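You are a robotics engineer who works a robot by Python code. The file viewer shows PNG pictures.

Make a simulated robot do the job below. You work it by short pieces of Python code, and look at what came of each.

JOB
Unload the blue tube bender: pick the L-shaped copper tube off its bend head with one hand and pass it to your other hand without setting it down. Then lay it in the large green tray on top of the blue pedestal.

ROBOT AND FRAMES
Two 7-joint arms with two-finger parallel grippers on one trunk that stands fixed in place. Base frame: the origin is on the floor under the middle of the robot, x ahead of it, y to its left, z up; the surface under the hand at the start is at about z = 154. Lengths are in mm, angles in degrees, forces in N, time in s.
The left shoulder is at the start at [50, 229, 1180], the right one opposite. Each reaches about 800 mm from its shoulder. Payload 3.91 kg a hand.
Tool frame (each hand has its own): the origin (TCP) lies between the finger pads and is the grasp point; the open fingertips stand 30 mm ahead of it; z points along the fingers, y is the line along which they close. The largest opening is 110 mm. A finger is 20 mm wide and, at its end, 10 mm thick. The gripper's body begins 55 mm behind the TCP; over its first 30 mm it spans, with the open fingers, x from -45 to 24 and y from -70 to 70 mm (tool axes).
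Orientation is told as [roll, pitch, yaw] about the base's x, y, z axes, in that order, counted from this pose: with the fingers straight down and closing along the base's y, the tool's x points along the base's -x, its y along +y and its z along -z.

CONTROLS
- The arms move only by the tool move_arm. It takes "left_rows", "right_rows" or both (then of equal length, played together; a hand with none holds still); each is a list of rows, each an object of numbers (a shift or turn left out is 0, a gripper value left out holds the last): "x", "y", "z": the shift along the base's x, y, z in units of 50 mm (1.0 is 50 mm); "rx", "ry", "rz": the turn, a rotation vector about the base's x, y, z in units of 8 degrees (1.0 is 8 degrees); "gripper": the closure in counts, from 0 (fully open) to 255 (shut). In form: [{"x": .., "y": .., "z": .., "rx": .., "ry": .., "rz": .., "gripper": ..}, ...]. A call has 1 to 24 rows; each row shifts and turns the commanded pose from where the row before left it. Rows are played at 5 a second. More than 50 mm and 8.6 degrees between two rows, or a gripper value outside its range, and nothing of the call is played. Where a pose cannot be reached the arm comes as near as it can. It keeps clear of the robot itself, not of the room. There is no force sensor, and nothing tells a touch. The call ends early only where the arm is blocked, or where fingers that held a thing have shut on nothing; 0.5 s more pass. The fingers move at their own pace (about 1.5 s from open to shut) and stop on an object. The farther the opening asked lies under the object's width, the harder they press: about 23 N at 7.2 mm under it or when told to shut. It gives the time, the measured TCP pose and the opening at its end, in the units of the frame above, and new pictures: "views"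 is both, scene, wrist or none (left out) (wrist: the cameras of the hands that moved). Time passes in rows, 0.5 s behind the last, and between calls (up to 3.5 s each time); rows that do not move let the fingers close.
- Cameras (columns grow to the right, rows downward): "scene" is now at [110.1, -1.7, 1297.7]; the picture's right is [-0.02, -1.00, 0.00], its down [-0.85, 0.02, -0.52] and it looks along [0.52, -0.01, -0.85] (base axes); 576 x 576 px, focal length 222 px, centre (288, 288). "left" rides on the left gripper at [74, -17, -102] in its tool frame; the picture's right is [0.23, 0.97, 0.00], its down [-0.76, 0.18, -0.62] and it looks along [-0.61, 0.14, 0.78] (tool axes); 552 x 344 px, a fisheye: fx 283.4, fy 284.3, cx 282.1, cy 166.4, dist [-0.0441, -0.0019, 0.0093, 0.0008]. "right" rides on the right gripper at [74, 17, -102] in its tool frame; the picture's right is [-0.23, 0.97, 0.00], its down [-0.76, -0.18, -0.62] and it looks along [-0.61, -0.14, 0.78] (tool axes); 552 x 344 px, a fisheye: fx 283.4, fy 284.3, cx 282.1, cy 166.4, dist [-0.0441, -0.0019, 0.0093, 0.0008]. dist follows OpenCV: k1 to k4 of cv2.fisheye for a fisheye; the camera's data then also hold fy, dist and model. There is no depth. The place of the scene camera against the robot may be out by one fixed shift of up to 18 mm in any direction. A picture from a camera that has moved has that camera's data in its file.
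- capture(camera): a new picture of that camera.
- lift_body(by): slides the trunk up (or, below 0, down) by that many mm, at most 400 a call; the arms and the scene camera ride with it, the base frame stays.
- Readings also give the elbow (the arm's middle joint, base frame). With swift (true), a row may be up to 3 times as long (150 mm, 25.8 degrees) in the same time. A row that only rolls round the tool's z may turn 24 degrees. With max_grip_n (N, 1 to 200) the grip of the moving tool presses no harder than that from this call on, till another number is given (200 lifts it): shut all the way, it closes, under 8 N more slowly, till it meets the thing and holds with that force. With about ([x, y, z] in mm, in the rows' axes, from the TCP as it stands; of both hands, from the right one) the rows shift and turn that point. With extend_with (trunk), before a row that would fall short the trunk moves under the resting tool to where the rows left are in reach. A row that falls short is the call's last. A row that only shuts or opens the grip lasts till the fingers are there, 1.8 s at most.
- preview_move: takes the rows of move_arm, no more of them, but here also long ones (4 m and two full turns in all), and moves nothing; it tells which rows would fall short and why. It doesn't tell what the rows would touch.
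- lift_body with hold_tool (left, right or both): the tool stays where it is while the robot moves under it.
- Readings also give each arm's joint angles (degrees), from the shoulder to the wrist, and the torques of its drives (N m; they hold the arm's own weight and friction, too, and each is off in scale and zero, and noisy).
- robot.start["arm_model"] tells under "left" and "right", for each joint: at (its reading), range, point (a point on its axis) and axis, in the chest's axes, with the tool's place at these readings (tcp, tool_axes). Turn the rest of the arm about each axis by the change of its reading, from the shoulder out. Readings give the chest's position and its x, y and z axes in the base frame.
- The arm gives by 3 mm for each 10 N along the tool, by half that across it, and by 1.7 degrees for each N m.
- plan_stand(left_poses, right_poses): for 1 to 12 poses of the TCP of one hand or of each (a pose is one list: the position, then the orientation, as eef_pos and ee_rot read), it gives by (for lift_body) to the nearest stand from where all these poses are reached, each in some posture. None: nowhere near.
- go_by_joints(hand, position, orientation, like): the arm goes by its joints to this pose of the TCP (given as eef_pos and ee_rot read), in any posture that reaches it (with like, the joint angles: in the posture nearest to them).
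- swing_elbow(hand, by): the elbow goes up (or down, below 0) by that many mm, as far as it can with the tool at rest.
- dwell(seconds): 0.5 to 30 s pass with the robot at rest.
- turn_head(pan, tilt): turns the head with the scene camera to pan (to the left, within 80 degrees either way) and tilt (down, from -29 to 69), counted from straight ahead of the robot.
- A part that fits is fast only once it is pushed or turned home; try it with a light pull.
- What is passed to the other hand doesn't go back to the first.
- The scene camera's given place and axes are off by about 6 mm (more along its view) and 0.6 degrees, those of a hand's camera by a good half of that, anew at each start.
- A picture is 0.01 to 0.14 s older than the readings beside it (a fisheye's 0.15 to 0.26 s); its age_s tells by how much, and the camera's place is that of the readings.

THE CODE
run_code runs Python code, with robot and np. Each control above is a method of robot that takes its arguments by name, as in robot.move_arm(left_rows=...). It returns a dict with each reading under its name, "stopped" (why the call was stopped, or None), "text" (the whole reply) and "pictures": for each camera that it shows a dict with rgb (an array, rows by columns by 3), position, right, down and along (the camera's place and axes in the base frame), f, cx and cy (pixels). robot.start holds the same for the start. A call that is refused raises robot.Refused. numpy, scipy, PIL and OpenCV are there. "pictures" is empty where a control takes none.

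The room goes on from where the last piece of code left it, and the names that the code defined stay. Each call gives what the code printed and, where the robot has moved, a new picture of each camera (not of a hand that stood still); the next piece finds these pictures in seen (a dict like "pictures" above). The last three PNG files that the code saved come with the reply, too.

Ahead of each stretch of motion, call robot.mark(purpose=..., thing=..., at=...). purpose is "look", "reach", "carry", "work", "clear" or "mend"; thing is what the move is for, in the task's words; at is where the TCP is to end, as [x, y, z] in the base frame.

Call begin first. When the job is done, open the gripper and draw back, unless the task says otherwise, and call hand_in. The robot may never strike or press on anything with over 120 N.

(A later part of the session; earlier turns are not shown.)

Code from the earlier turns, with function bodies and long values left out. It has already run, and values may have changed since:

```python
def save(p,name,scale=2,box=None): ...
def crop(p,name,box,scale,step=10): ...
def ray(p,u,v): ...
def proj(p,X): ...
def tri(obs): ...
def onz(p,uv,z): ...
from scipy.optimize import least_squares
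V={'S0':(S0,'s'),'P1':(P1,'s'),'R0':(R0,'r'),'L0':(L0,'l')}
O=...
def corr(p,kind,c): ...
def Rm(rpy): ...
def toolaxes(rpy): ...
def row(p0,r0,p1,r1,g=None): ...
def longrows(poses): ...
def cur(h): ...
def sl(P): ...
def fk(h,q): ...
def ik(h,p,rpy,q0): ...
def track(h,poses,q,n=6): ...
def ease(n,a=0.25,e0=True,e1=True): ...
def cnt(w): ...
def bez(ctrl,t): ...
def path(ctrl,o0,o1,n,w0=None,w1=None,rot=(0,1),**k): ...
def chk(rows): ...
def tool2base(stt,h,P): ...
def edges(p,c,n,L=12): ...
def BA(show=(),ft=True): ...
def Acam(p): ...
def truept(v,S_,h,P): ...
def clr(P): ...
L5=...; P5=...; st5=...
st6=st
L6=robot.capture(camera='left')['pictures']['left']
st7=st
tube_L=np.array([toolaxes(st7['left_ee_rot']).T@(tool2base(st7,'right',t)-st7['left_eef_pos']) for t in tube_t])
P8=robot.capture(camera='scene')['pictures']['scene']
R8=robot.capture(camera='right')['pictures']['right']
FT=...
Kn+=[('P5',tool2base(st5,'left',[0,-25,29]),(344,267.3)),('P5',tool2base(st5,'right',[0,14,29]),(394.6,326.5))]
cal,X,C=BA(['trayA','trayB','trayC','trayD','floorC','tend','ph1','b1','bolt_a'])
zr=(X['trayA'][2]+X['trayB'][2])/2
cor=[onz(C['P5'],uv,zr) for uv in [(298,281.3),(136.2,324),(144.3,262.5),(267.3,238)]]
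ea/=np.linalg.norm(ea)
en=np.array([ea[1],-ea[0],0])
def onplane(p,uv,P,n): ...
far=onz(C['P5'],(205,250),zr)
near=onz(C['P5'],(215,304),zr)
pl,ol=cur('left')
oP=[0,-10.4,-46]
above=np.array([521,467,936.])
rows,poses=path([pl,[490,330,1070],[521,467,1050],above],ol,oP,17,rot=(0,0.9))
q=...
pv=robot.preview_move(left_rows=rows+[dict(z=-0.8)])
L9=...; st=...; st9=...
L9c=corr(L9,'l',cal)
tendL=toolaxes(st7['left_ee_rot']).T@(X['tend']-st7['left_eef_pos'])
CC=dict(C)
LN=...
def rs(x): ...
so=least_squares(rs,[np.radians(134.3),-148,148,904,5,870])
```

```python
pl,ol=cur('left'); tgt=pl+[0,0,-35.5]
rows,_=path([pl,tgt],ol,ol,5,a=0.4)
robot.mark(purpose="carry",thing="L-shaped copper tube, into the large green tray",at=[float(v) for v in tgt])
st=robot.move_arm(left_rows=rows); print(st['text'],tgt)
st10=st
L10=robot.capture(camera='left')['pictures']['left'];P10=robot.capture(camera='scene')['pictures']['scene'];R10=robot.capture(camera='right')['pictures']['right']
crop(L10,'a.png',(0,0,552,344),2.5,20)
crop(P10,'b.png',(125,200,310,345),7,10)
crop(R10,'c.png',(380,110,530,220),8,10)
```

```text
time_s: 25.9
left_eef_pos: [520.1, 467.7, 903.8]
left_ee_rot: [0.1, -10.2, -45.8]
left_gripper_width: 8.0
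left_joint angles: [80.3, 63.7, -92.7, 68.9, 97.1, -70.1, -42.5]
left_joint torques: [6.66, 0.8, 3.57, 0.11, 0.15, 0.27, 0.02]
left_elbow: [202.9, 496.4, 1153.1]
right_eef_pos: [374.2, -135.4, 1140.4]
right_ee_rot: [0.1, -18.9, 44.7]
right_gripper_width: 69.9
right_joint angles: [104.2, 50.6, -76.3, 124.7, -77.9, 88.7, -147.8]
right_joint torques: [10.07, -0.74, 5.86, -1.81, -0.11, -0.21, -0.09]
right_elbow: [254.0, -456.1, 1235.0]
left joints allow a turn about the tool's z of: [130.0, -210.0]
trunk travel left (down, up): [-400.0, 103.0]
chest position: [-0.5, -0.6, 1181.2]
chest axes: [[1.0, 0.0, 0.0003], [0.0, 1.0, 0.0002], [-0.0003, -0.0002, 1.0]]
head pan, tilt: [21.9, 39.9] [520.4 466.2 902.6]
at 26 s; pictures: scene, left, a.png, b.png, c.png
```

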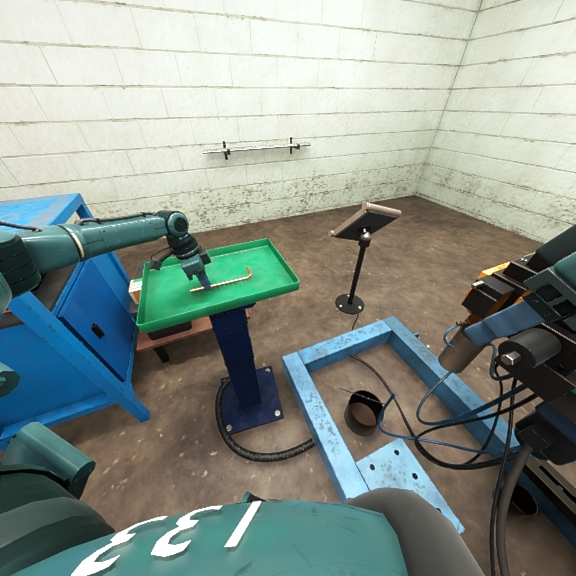

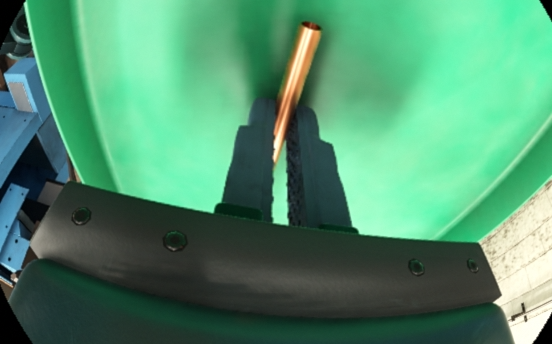

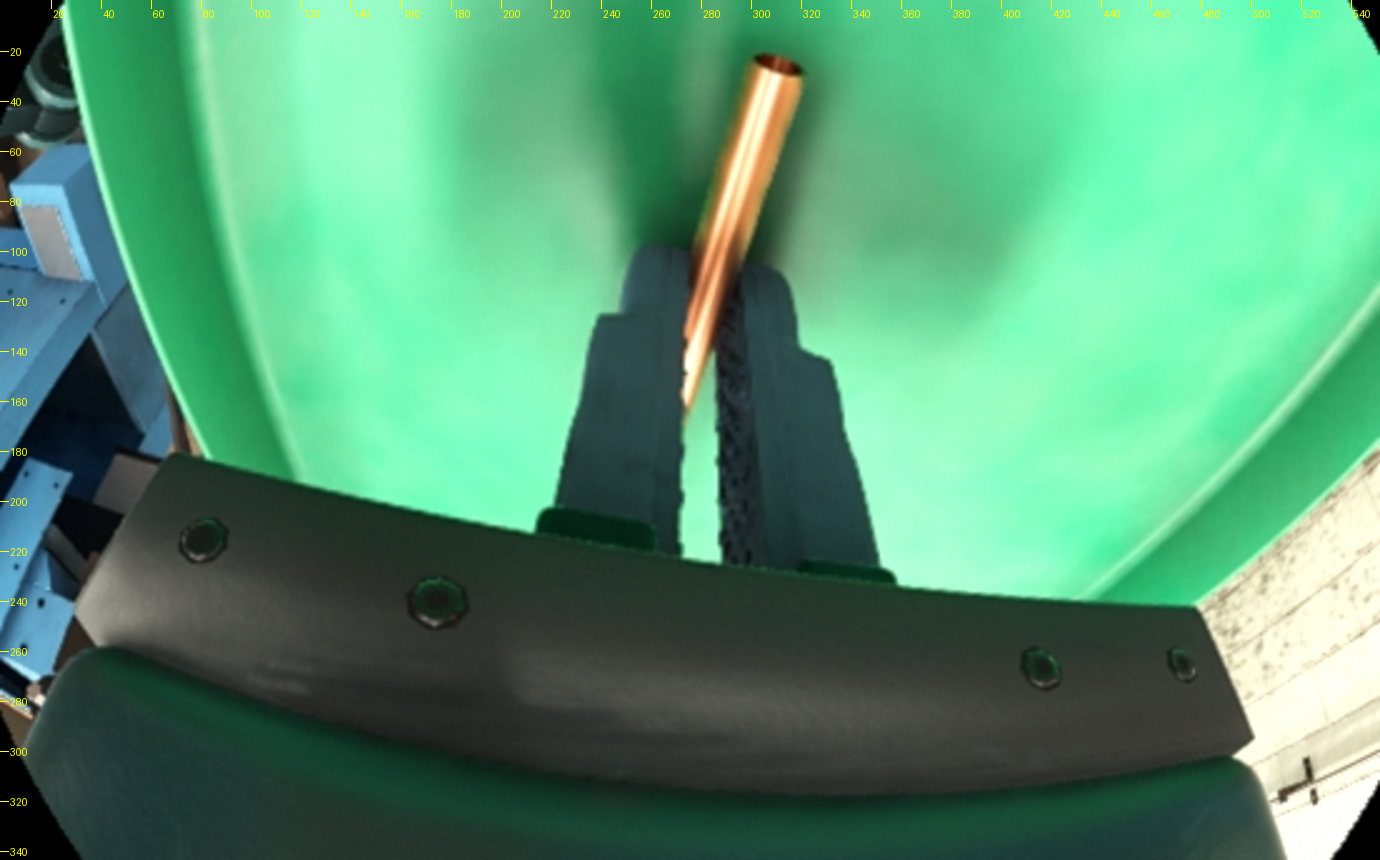

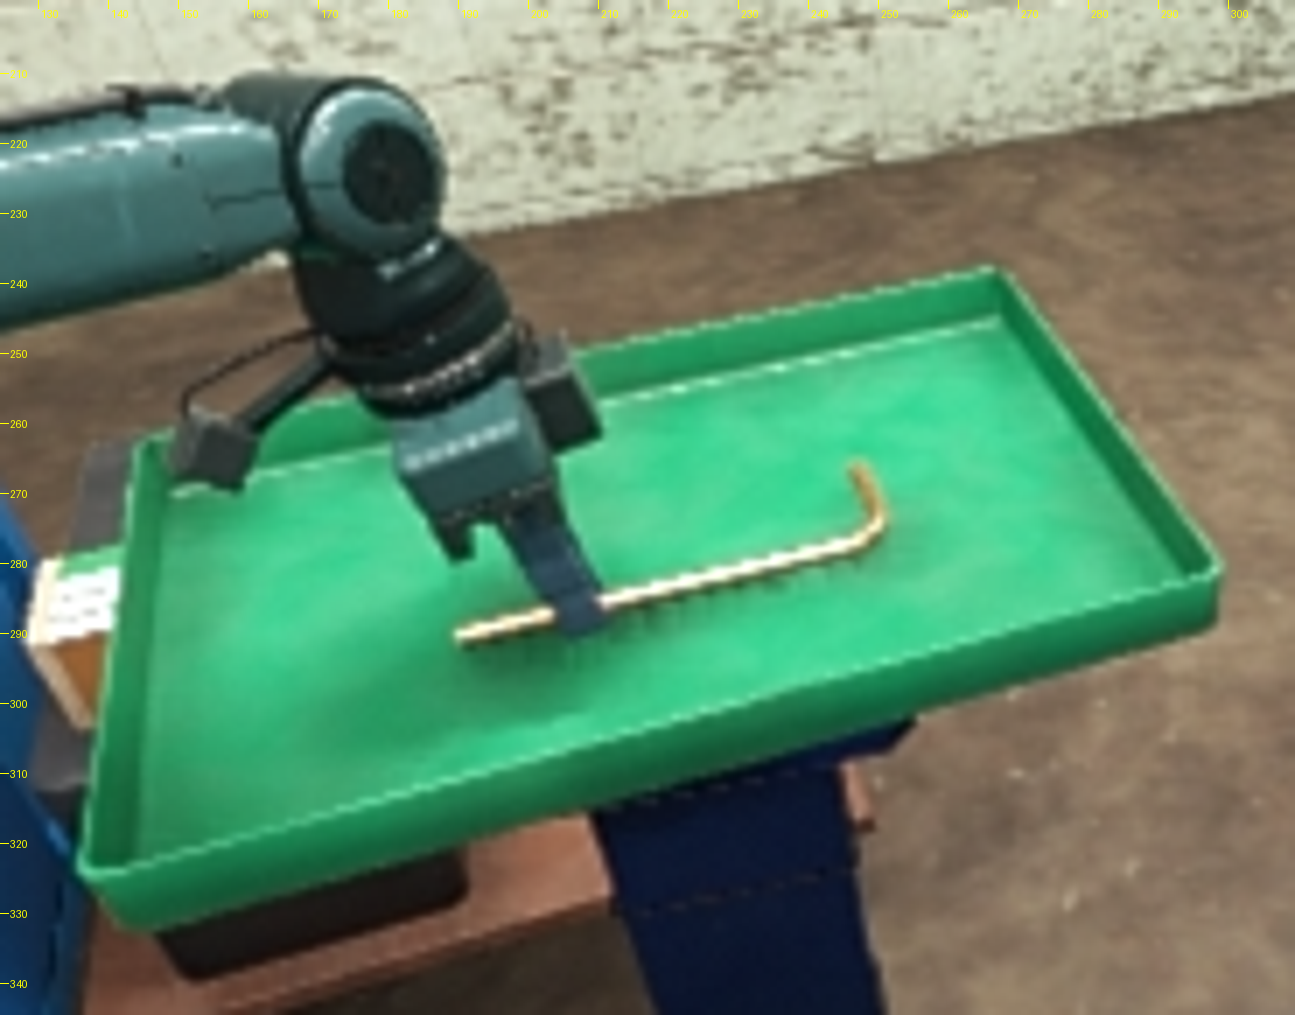

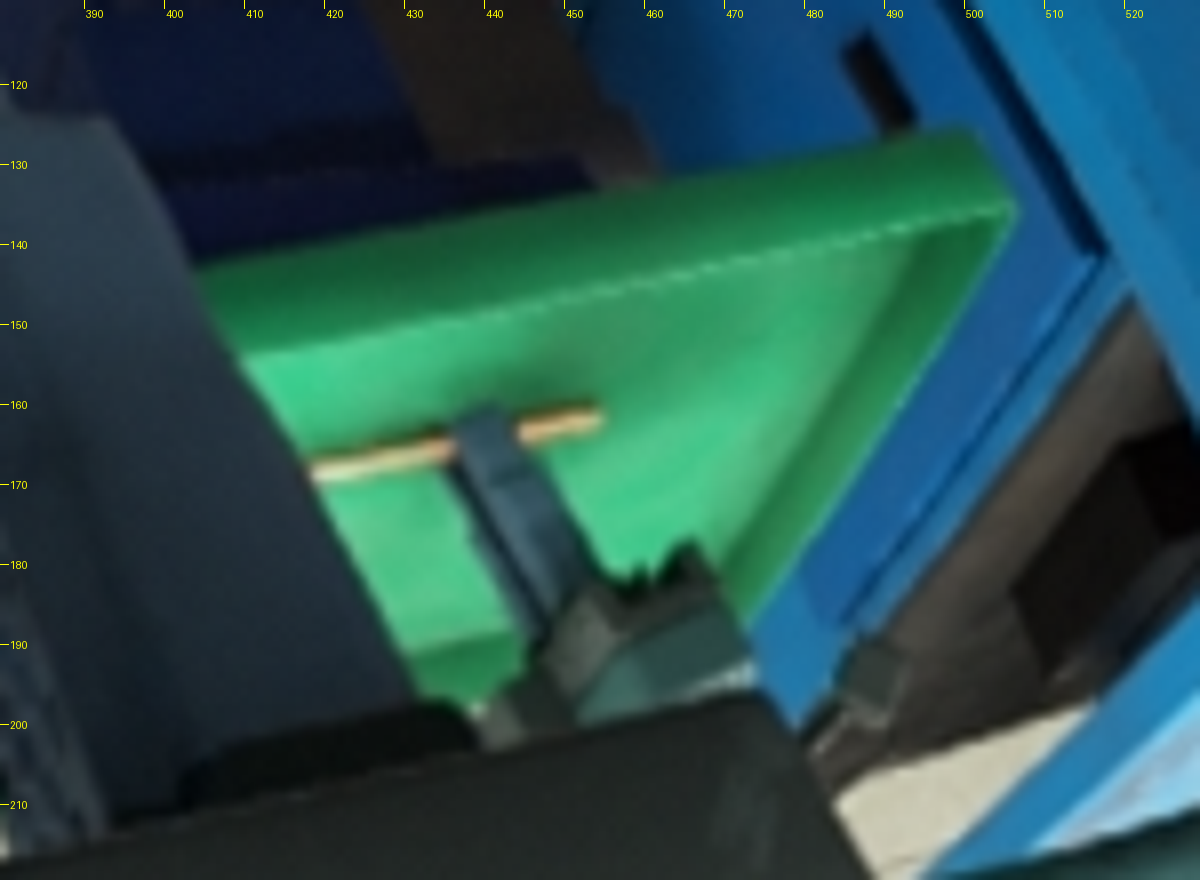

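```python
from scipy.ndimage import map_coordinates,gaussian_filter
CC['L10']=corr(L10,'l',cal)
LN['nr']+=[('L10',(27,20)),('L10',(51,100)),('L10',(77,170))]
LN['fr']+=[('L10',(545,180)),('L10',(490,230.5))]
LN['nf']+=[('L10',(79,10)),('L10',(89,100)),('L10',(116,185))]
LN['ff']+=[('L10',(548,119)),('L10',(500,175)),('L10',(440,233))]
so=least_squares(rs,[np.radians(134.3),-148,148,904,5,870]); print(so.x,so.fun,np.sqrt(np.diag(np.linalg.inv(so.jac.T@so.jac))))
for nm,p,xs,ys in (('scene',P10,(215,225,235),range(274,296)),):
    for x in xs:
        print(x,[(y,int(p['rgb'][y,x-1:x+2,0].mean()),int(p['rgb'][y,x-1:x+2,1].mean()-P8['rgb'][y,x-1:x+2,1].mean())) for y in ys])
print([(x,int(L10['rgb'][8:13,x,0].mean()),int(L10['rgb'][8:13,x,1].mean())) for x in range(64,96,2)])
# floor texture: best plane height between the two hand pictures
def ortho(p,z):
    aa,bb=np.meshgrid(np.arange(-40,110,1.5),np.arange(-130,135,1.5))
    P=np.array([576,460,z])+aa[...,None]*ea+bb[...,None]*en
    c=(P-p['position'])@Acam(p); r_=np.hypot(c[...,0],c[...,1]); t=np.arctan2(r_,c[...,2]);k=p['dist']
    td=t*(1+k[0]*t**2+k[1]*t**4+k[2]*t**6+k[3]*t**8); u=p['cx']+p['f']*td*c[...,0]/r_; v=p['cy']+p['fy']*td*c[...,1]/r_
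    im=map_coordinates(p['rgb'][...,0].astype(float),[v,u],order=1,mode='nearest')
    m=(v>8)&(v<175)&(u<540)&((bb<-75)|(bb>45))
    return gaussian_filter(im,1.2)-gaussian_filter(im,5),m
for z in range(850,890,3):
    a,m1=ortho(CC['L9'],z);b,m2=ortho(CC['L10'],z);m=m1&m2;print(z,round(np.corrcoef(a[m],b[m])[0,1],3),end='; ')
```

```text
[   2.3 -148.   147.8  901.2    2.9  870.5] [ 0.1 -1.6  0.7  0.6  0.3  0.4  1.3  0.7  0.7 -1.5 -1.2  2.2  0.5 -0.2  0.9  1.2  0.2  0.5  0.6  0.8 -1.3 -0.5  0.2  0.  -0.6  2.5 -2.3 -1.4 -0.7  1.4 -0.
 -0.1 -0.   0.4  2.1  1.8 -1.1 -1.3  0.1 -1. ] [0.  0.6 1.2 0.5 1.2 1.3]
215 [(274, 93, -4), (275, 93, -3), (276, 88, -7), (277, 82, -8), (278, 72, -9), (279, 64, -8), (280, 60, -8), (281, 62, -15), (282, 75, -28), (283, 123, -26), (284, 247, 40), (285, 201, -17), (286, 73, -130), (287, 58, -115), (288, 54, -101), (289, 47, -95), (290, 50, -78), (291, 46, -71), (292, 51, -55), (293, 51, -46), (294, 53, -39), (295, 55, -32)]
225 [(274, 73, 2), (275, 73, 3), (276, 72, 1), (277, 74, 3), (278, 78, 2), (279, 88, -3), (280, 109, -12), (281, 156, -9), (282, 246, 38), (283, 149, -50), (284, 61, -111), (285, 67, -70), (286, 60, -53), (287, 57, -49), (288, 60, -41), (289, 62, -36), (290, 68, -24), (291, 70, -14), (292, 69, -10), (293, 67, -9), (294, 66, -7), (295, 69, -4)]
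235 [(274, 72, 4), (275, 80, 3), (276, 85, 3), (277, 95, -4), (278, 126, -8), (279, 210, 21), (280, 241, 31), (281, 102, -96), (282, 69, -99), (283, 58, -80), (284, 61, -51), (285, 68, -27), (286, 60, -24), (287, 58, -19), (288, 59, -13), (289, 57, -8), (290, 57, -8), (291, 59, -5), (292, 61, -3), (293, 62, -4), (294, 62, -5), (295, 65, -4)]
[(64, 33, 136), (66, 33, 134), (68, 32, 132), (70, 37, 143), (72, 48, 163), (74, 64, 179), (76, 92, 198), (78, 128, 217), (80, 152, 229), (82, 145, 227), (84, 129, 223), (86, 122, 223), (88, 123, 224), (90, 125, 225), (92, 126, 224), (94, 127, 226)]
850 0.663; 853 0.72; 856 0.806; 859 0.875; 862 0.919; 865 0.946; 868 0.96; 871 0.957; 874 0.93; 877 0.899; 880 0.572; 883 0.582; 886 0.308; 889 0.047;
at 26 s; pictures: none, as the robot has not moved
```

```python
pl,ol=cur('left')
robot.mark(purpose="carry",thing="L-shaped copper tube, into the large green tray",at=[float(v) for v in pl+[0,0,-4.2]])
st=robot.move_arm(left_rows=[dict(z=-4.2/50)]); print(st['stopped'],st['left_eef_pos'],st['left_joint torques'],st['left_gripper_width'])
if st['stopped'] is None:
    pl,ol=cur('left'); tgt=np.array([470,400,1090.])
    rows,_=path([pl,pl+[0,0,120],tgt],ol,ol,8,35,110); chk(rows)
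    robot.mark(purpose="clear",thing="L-shaped copper tube in the large green tray",at=[float(v) for v in tgt])
    st=robot.move_arm(left_rows=[dict(gripper=cnt(35))]+rows); print(st['text'])
L11=robot.capture(camera='left')['pictures']['left'];P11=robot.capture(camera='scene')['pictures']['scene'];R11=robot.capture(camera='right')['pictures']['right']
crop(L11,'a.png',(0,0,552,344),2.5,20)
crop(P11,'b.png',(125,200,310,345),7,10)
```

```text
None [520.6, 467.6, 903.8] [4.78, -0.34, 2.36, 0.09, 0.04, 0.67, 0.04] 8.1
8 rows; max mm 35.3 max deg 0.0
time_s: 28.9
left_eef_pos: [469.2, 399.0, 1085.3]
left_ee_rot: [0.3, -10.4, -46.0]
left_gripper_width: 109.9
left_joint angles: [101.8, 71.2, -88.4, 93.0, 98.4, -92.9, -23.2]
left_joint torques: [6.28, -3.49, 4.19, -0.61, 0.13, 0.11, -0.08]
left_elbow: [167.0, 517.3, 1206.1]
right_eef_pos: [374.7, -134.2, 1140.4]
right_ee_rot: [0.1, -18.9, 44.7]
right_gripper_width: 69.9
right_joint angles: [104.2, 50.6, -76.3, 124.7, -77.9, 88.7, -147.8]
right_joint torques: [10.25, -0.35, 6.02, -1.46, -0.14, -0.2, -0.16]
right_elbow: [254.0, -456.1, 1235.0]
left joints allow a turn about the tool's z of: [140.0, -190.0]
trunk travel left (down, up): [-400.0, 103.0]
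chest position: [0.0, -0.4, 1181.4]
chest axes: [[1.0, 0.0, 0.0], [0.0, 1.0, 0.0], [0.0, 0.0, 1.0]]
head pan, tilt: [21.9, 39.9]
at 29 s; pictures: scene, left, a.png, b.png
```

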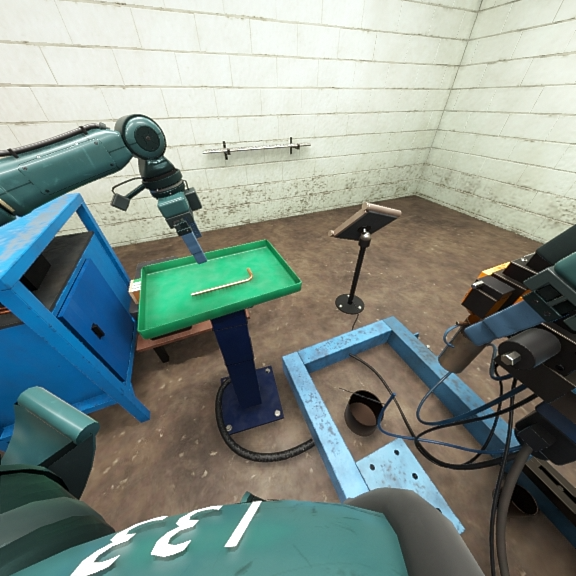

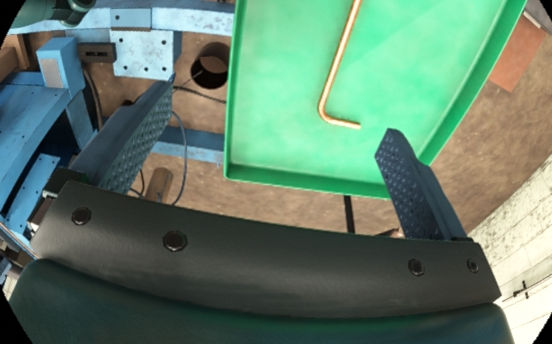

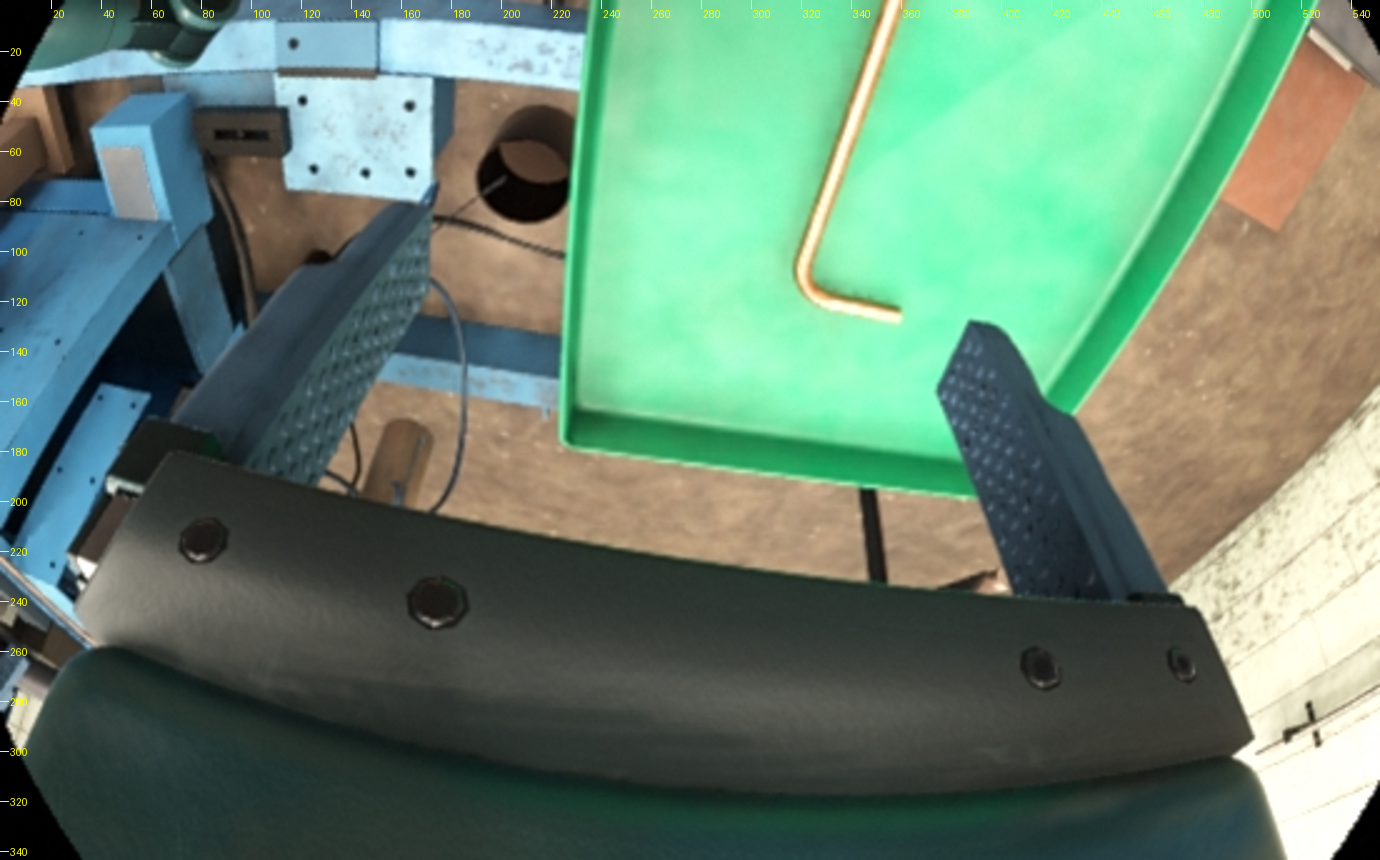

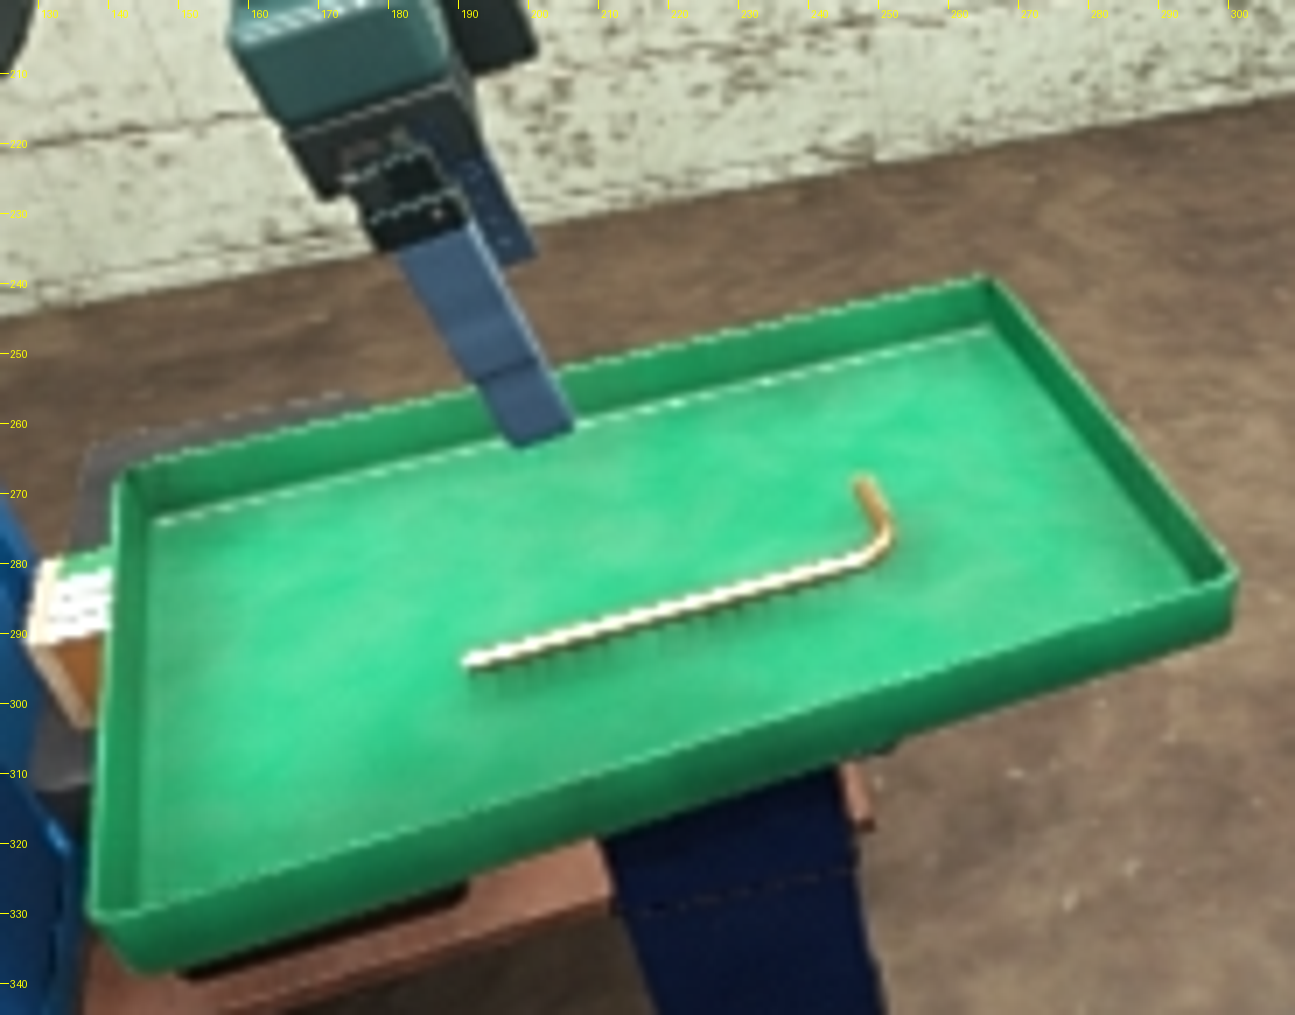

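```python
P11c=corr(P11,'s',cal);L11c=corr(L11,'l',cal)
new=np.array([onz(C['P5'],uv,zr) for uv in [(300.8,282.5),(137.8,330.6),(141.6,267),(265.7,239.2)]]); old=np.array(cor)
print(new-old,'centre shift',new.mean(0)-old.mean(0),np.linalg.norm(new.mean(0)-old.mean(0)))
ang=lambda c:np.degrees(np.arctan2(*((c[1]+c[2]-c[0]-c[3])[[1,0]])))
print('turn',ang(new)-ang(old),'sides',[round(np.linalg.norm(c[i]-c[i-1])) for c in (old,new) for i in range(4)])
print('rim corner',tri([(P11c,(300.8,282.5)),(L11c,(224.5,177))]))
print('tube short end',tri([(P11c,(247.6,268.3)),(L11c,(359.5,126))]), 'long end',onz(P11c,(190.8,294),877))
P12=robot.capture(camera='scene')['pictures']['scene']
print(np.abs(P12['rgb'][230:345,125:310].astype(float)-P11['rgb'][230:345,125:310]).mean())
crop(R11,'a.png',(330,80,552,230),5,20)
```

```text
[[ -2.3  -9.7   0. ]
 [-13.4 -20.9   0. ]
 [-22.7 -13.5   0. ]
 [-11.    1.5   0. ]] centre shift [-12.4 -10.6   0. ] 16.310245535368146
turn 2.300623489696278 sides [293, 431, 289, 434, 295, 431, 288, 432]
rim corner (array([621.9, 194.2, 903.7]), [array([ 0.2, -0.4]), array([-0.2, -0.9])])
tube short end (array([656.2, 398.6, 877.9]), [array([ 0.1, -0.1]), array([-0. , -0.4])]) long end [478.8 490.4 877. ]
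0.8230003916960439
at 29 s; pictures: a.png
```

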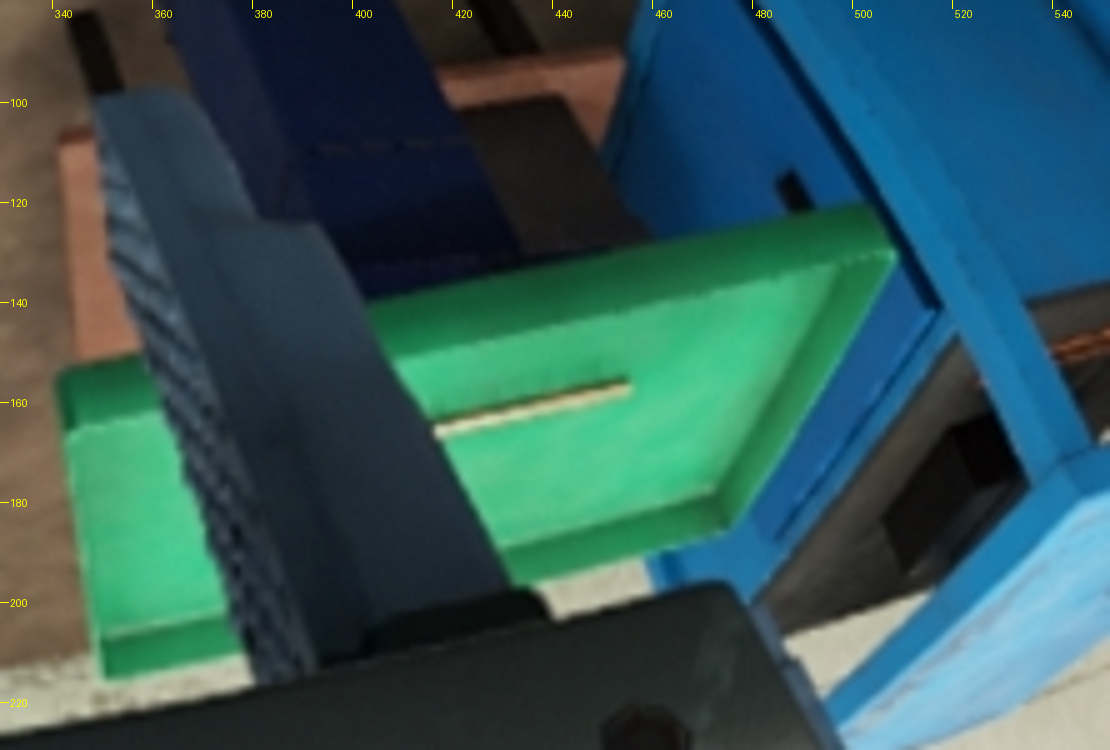

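Request:
hand_in()

```text
Handed in.
```

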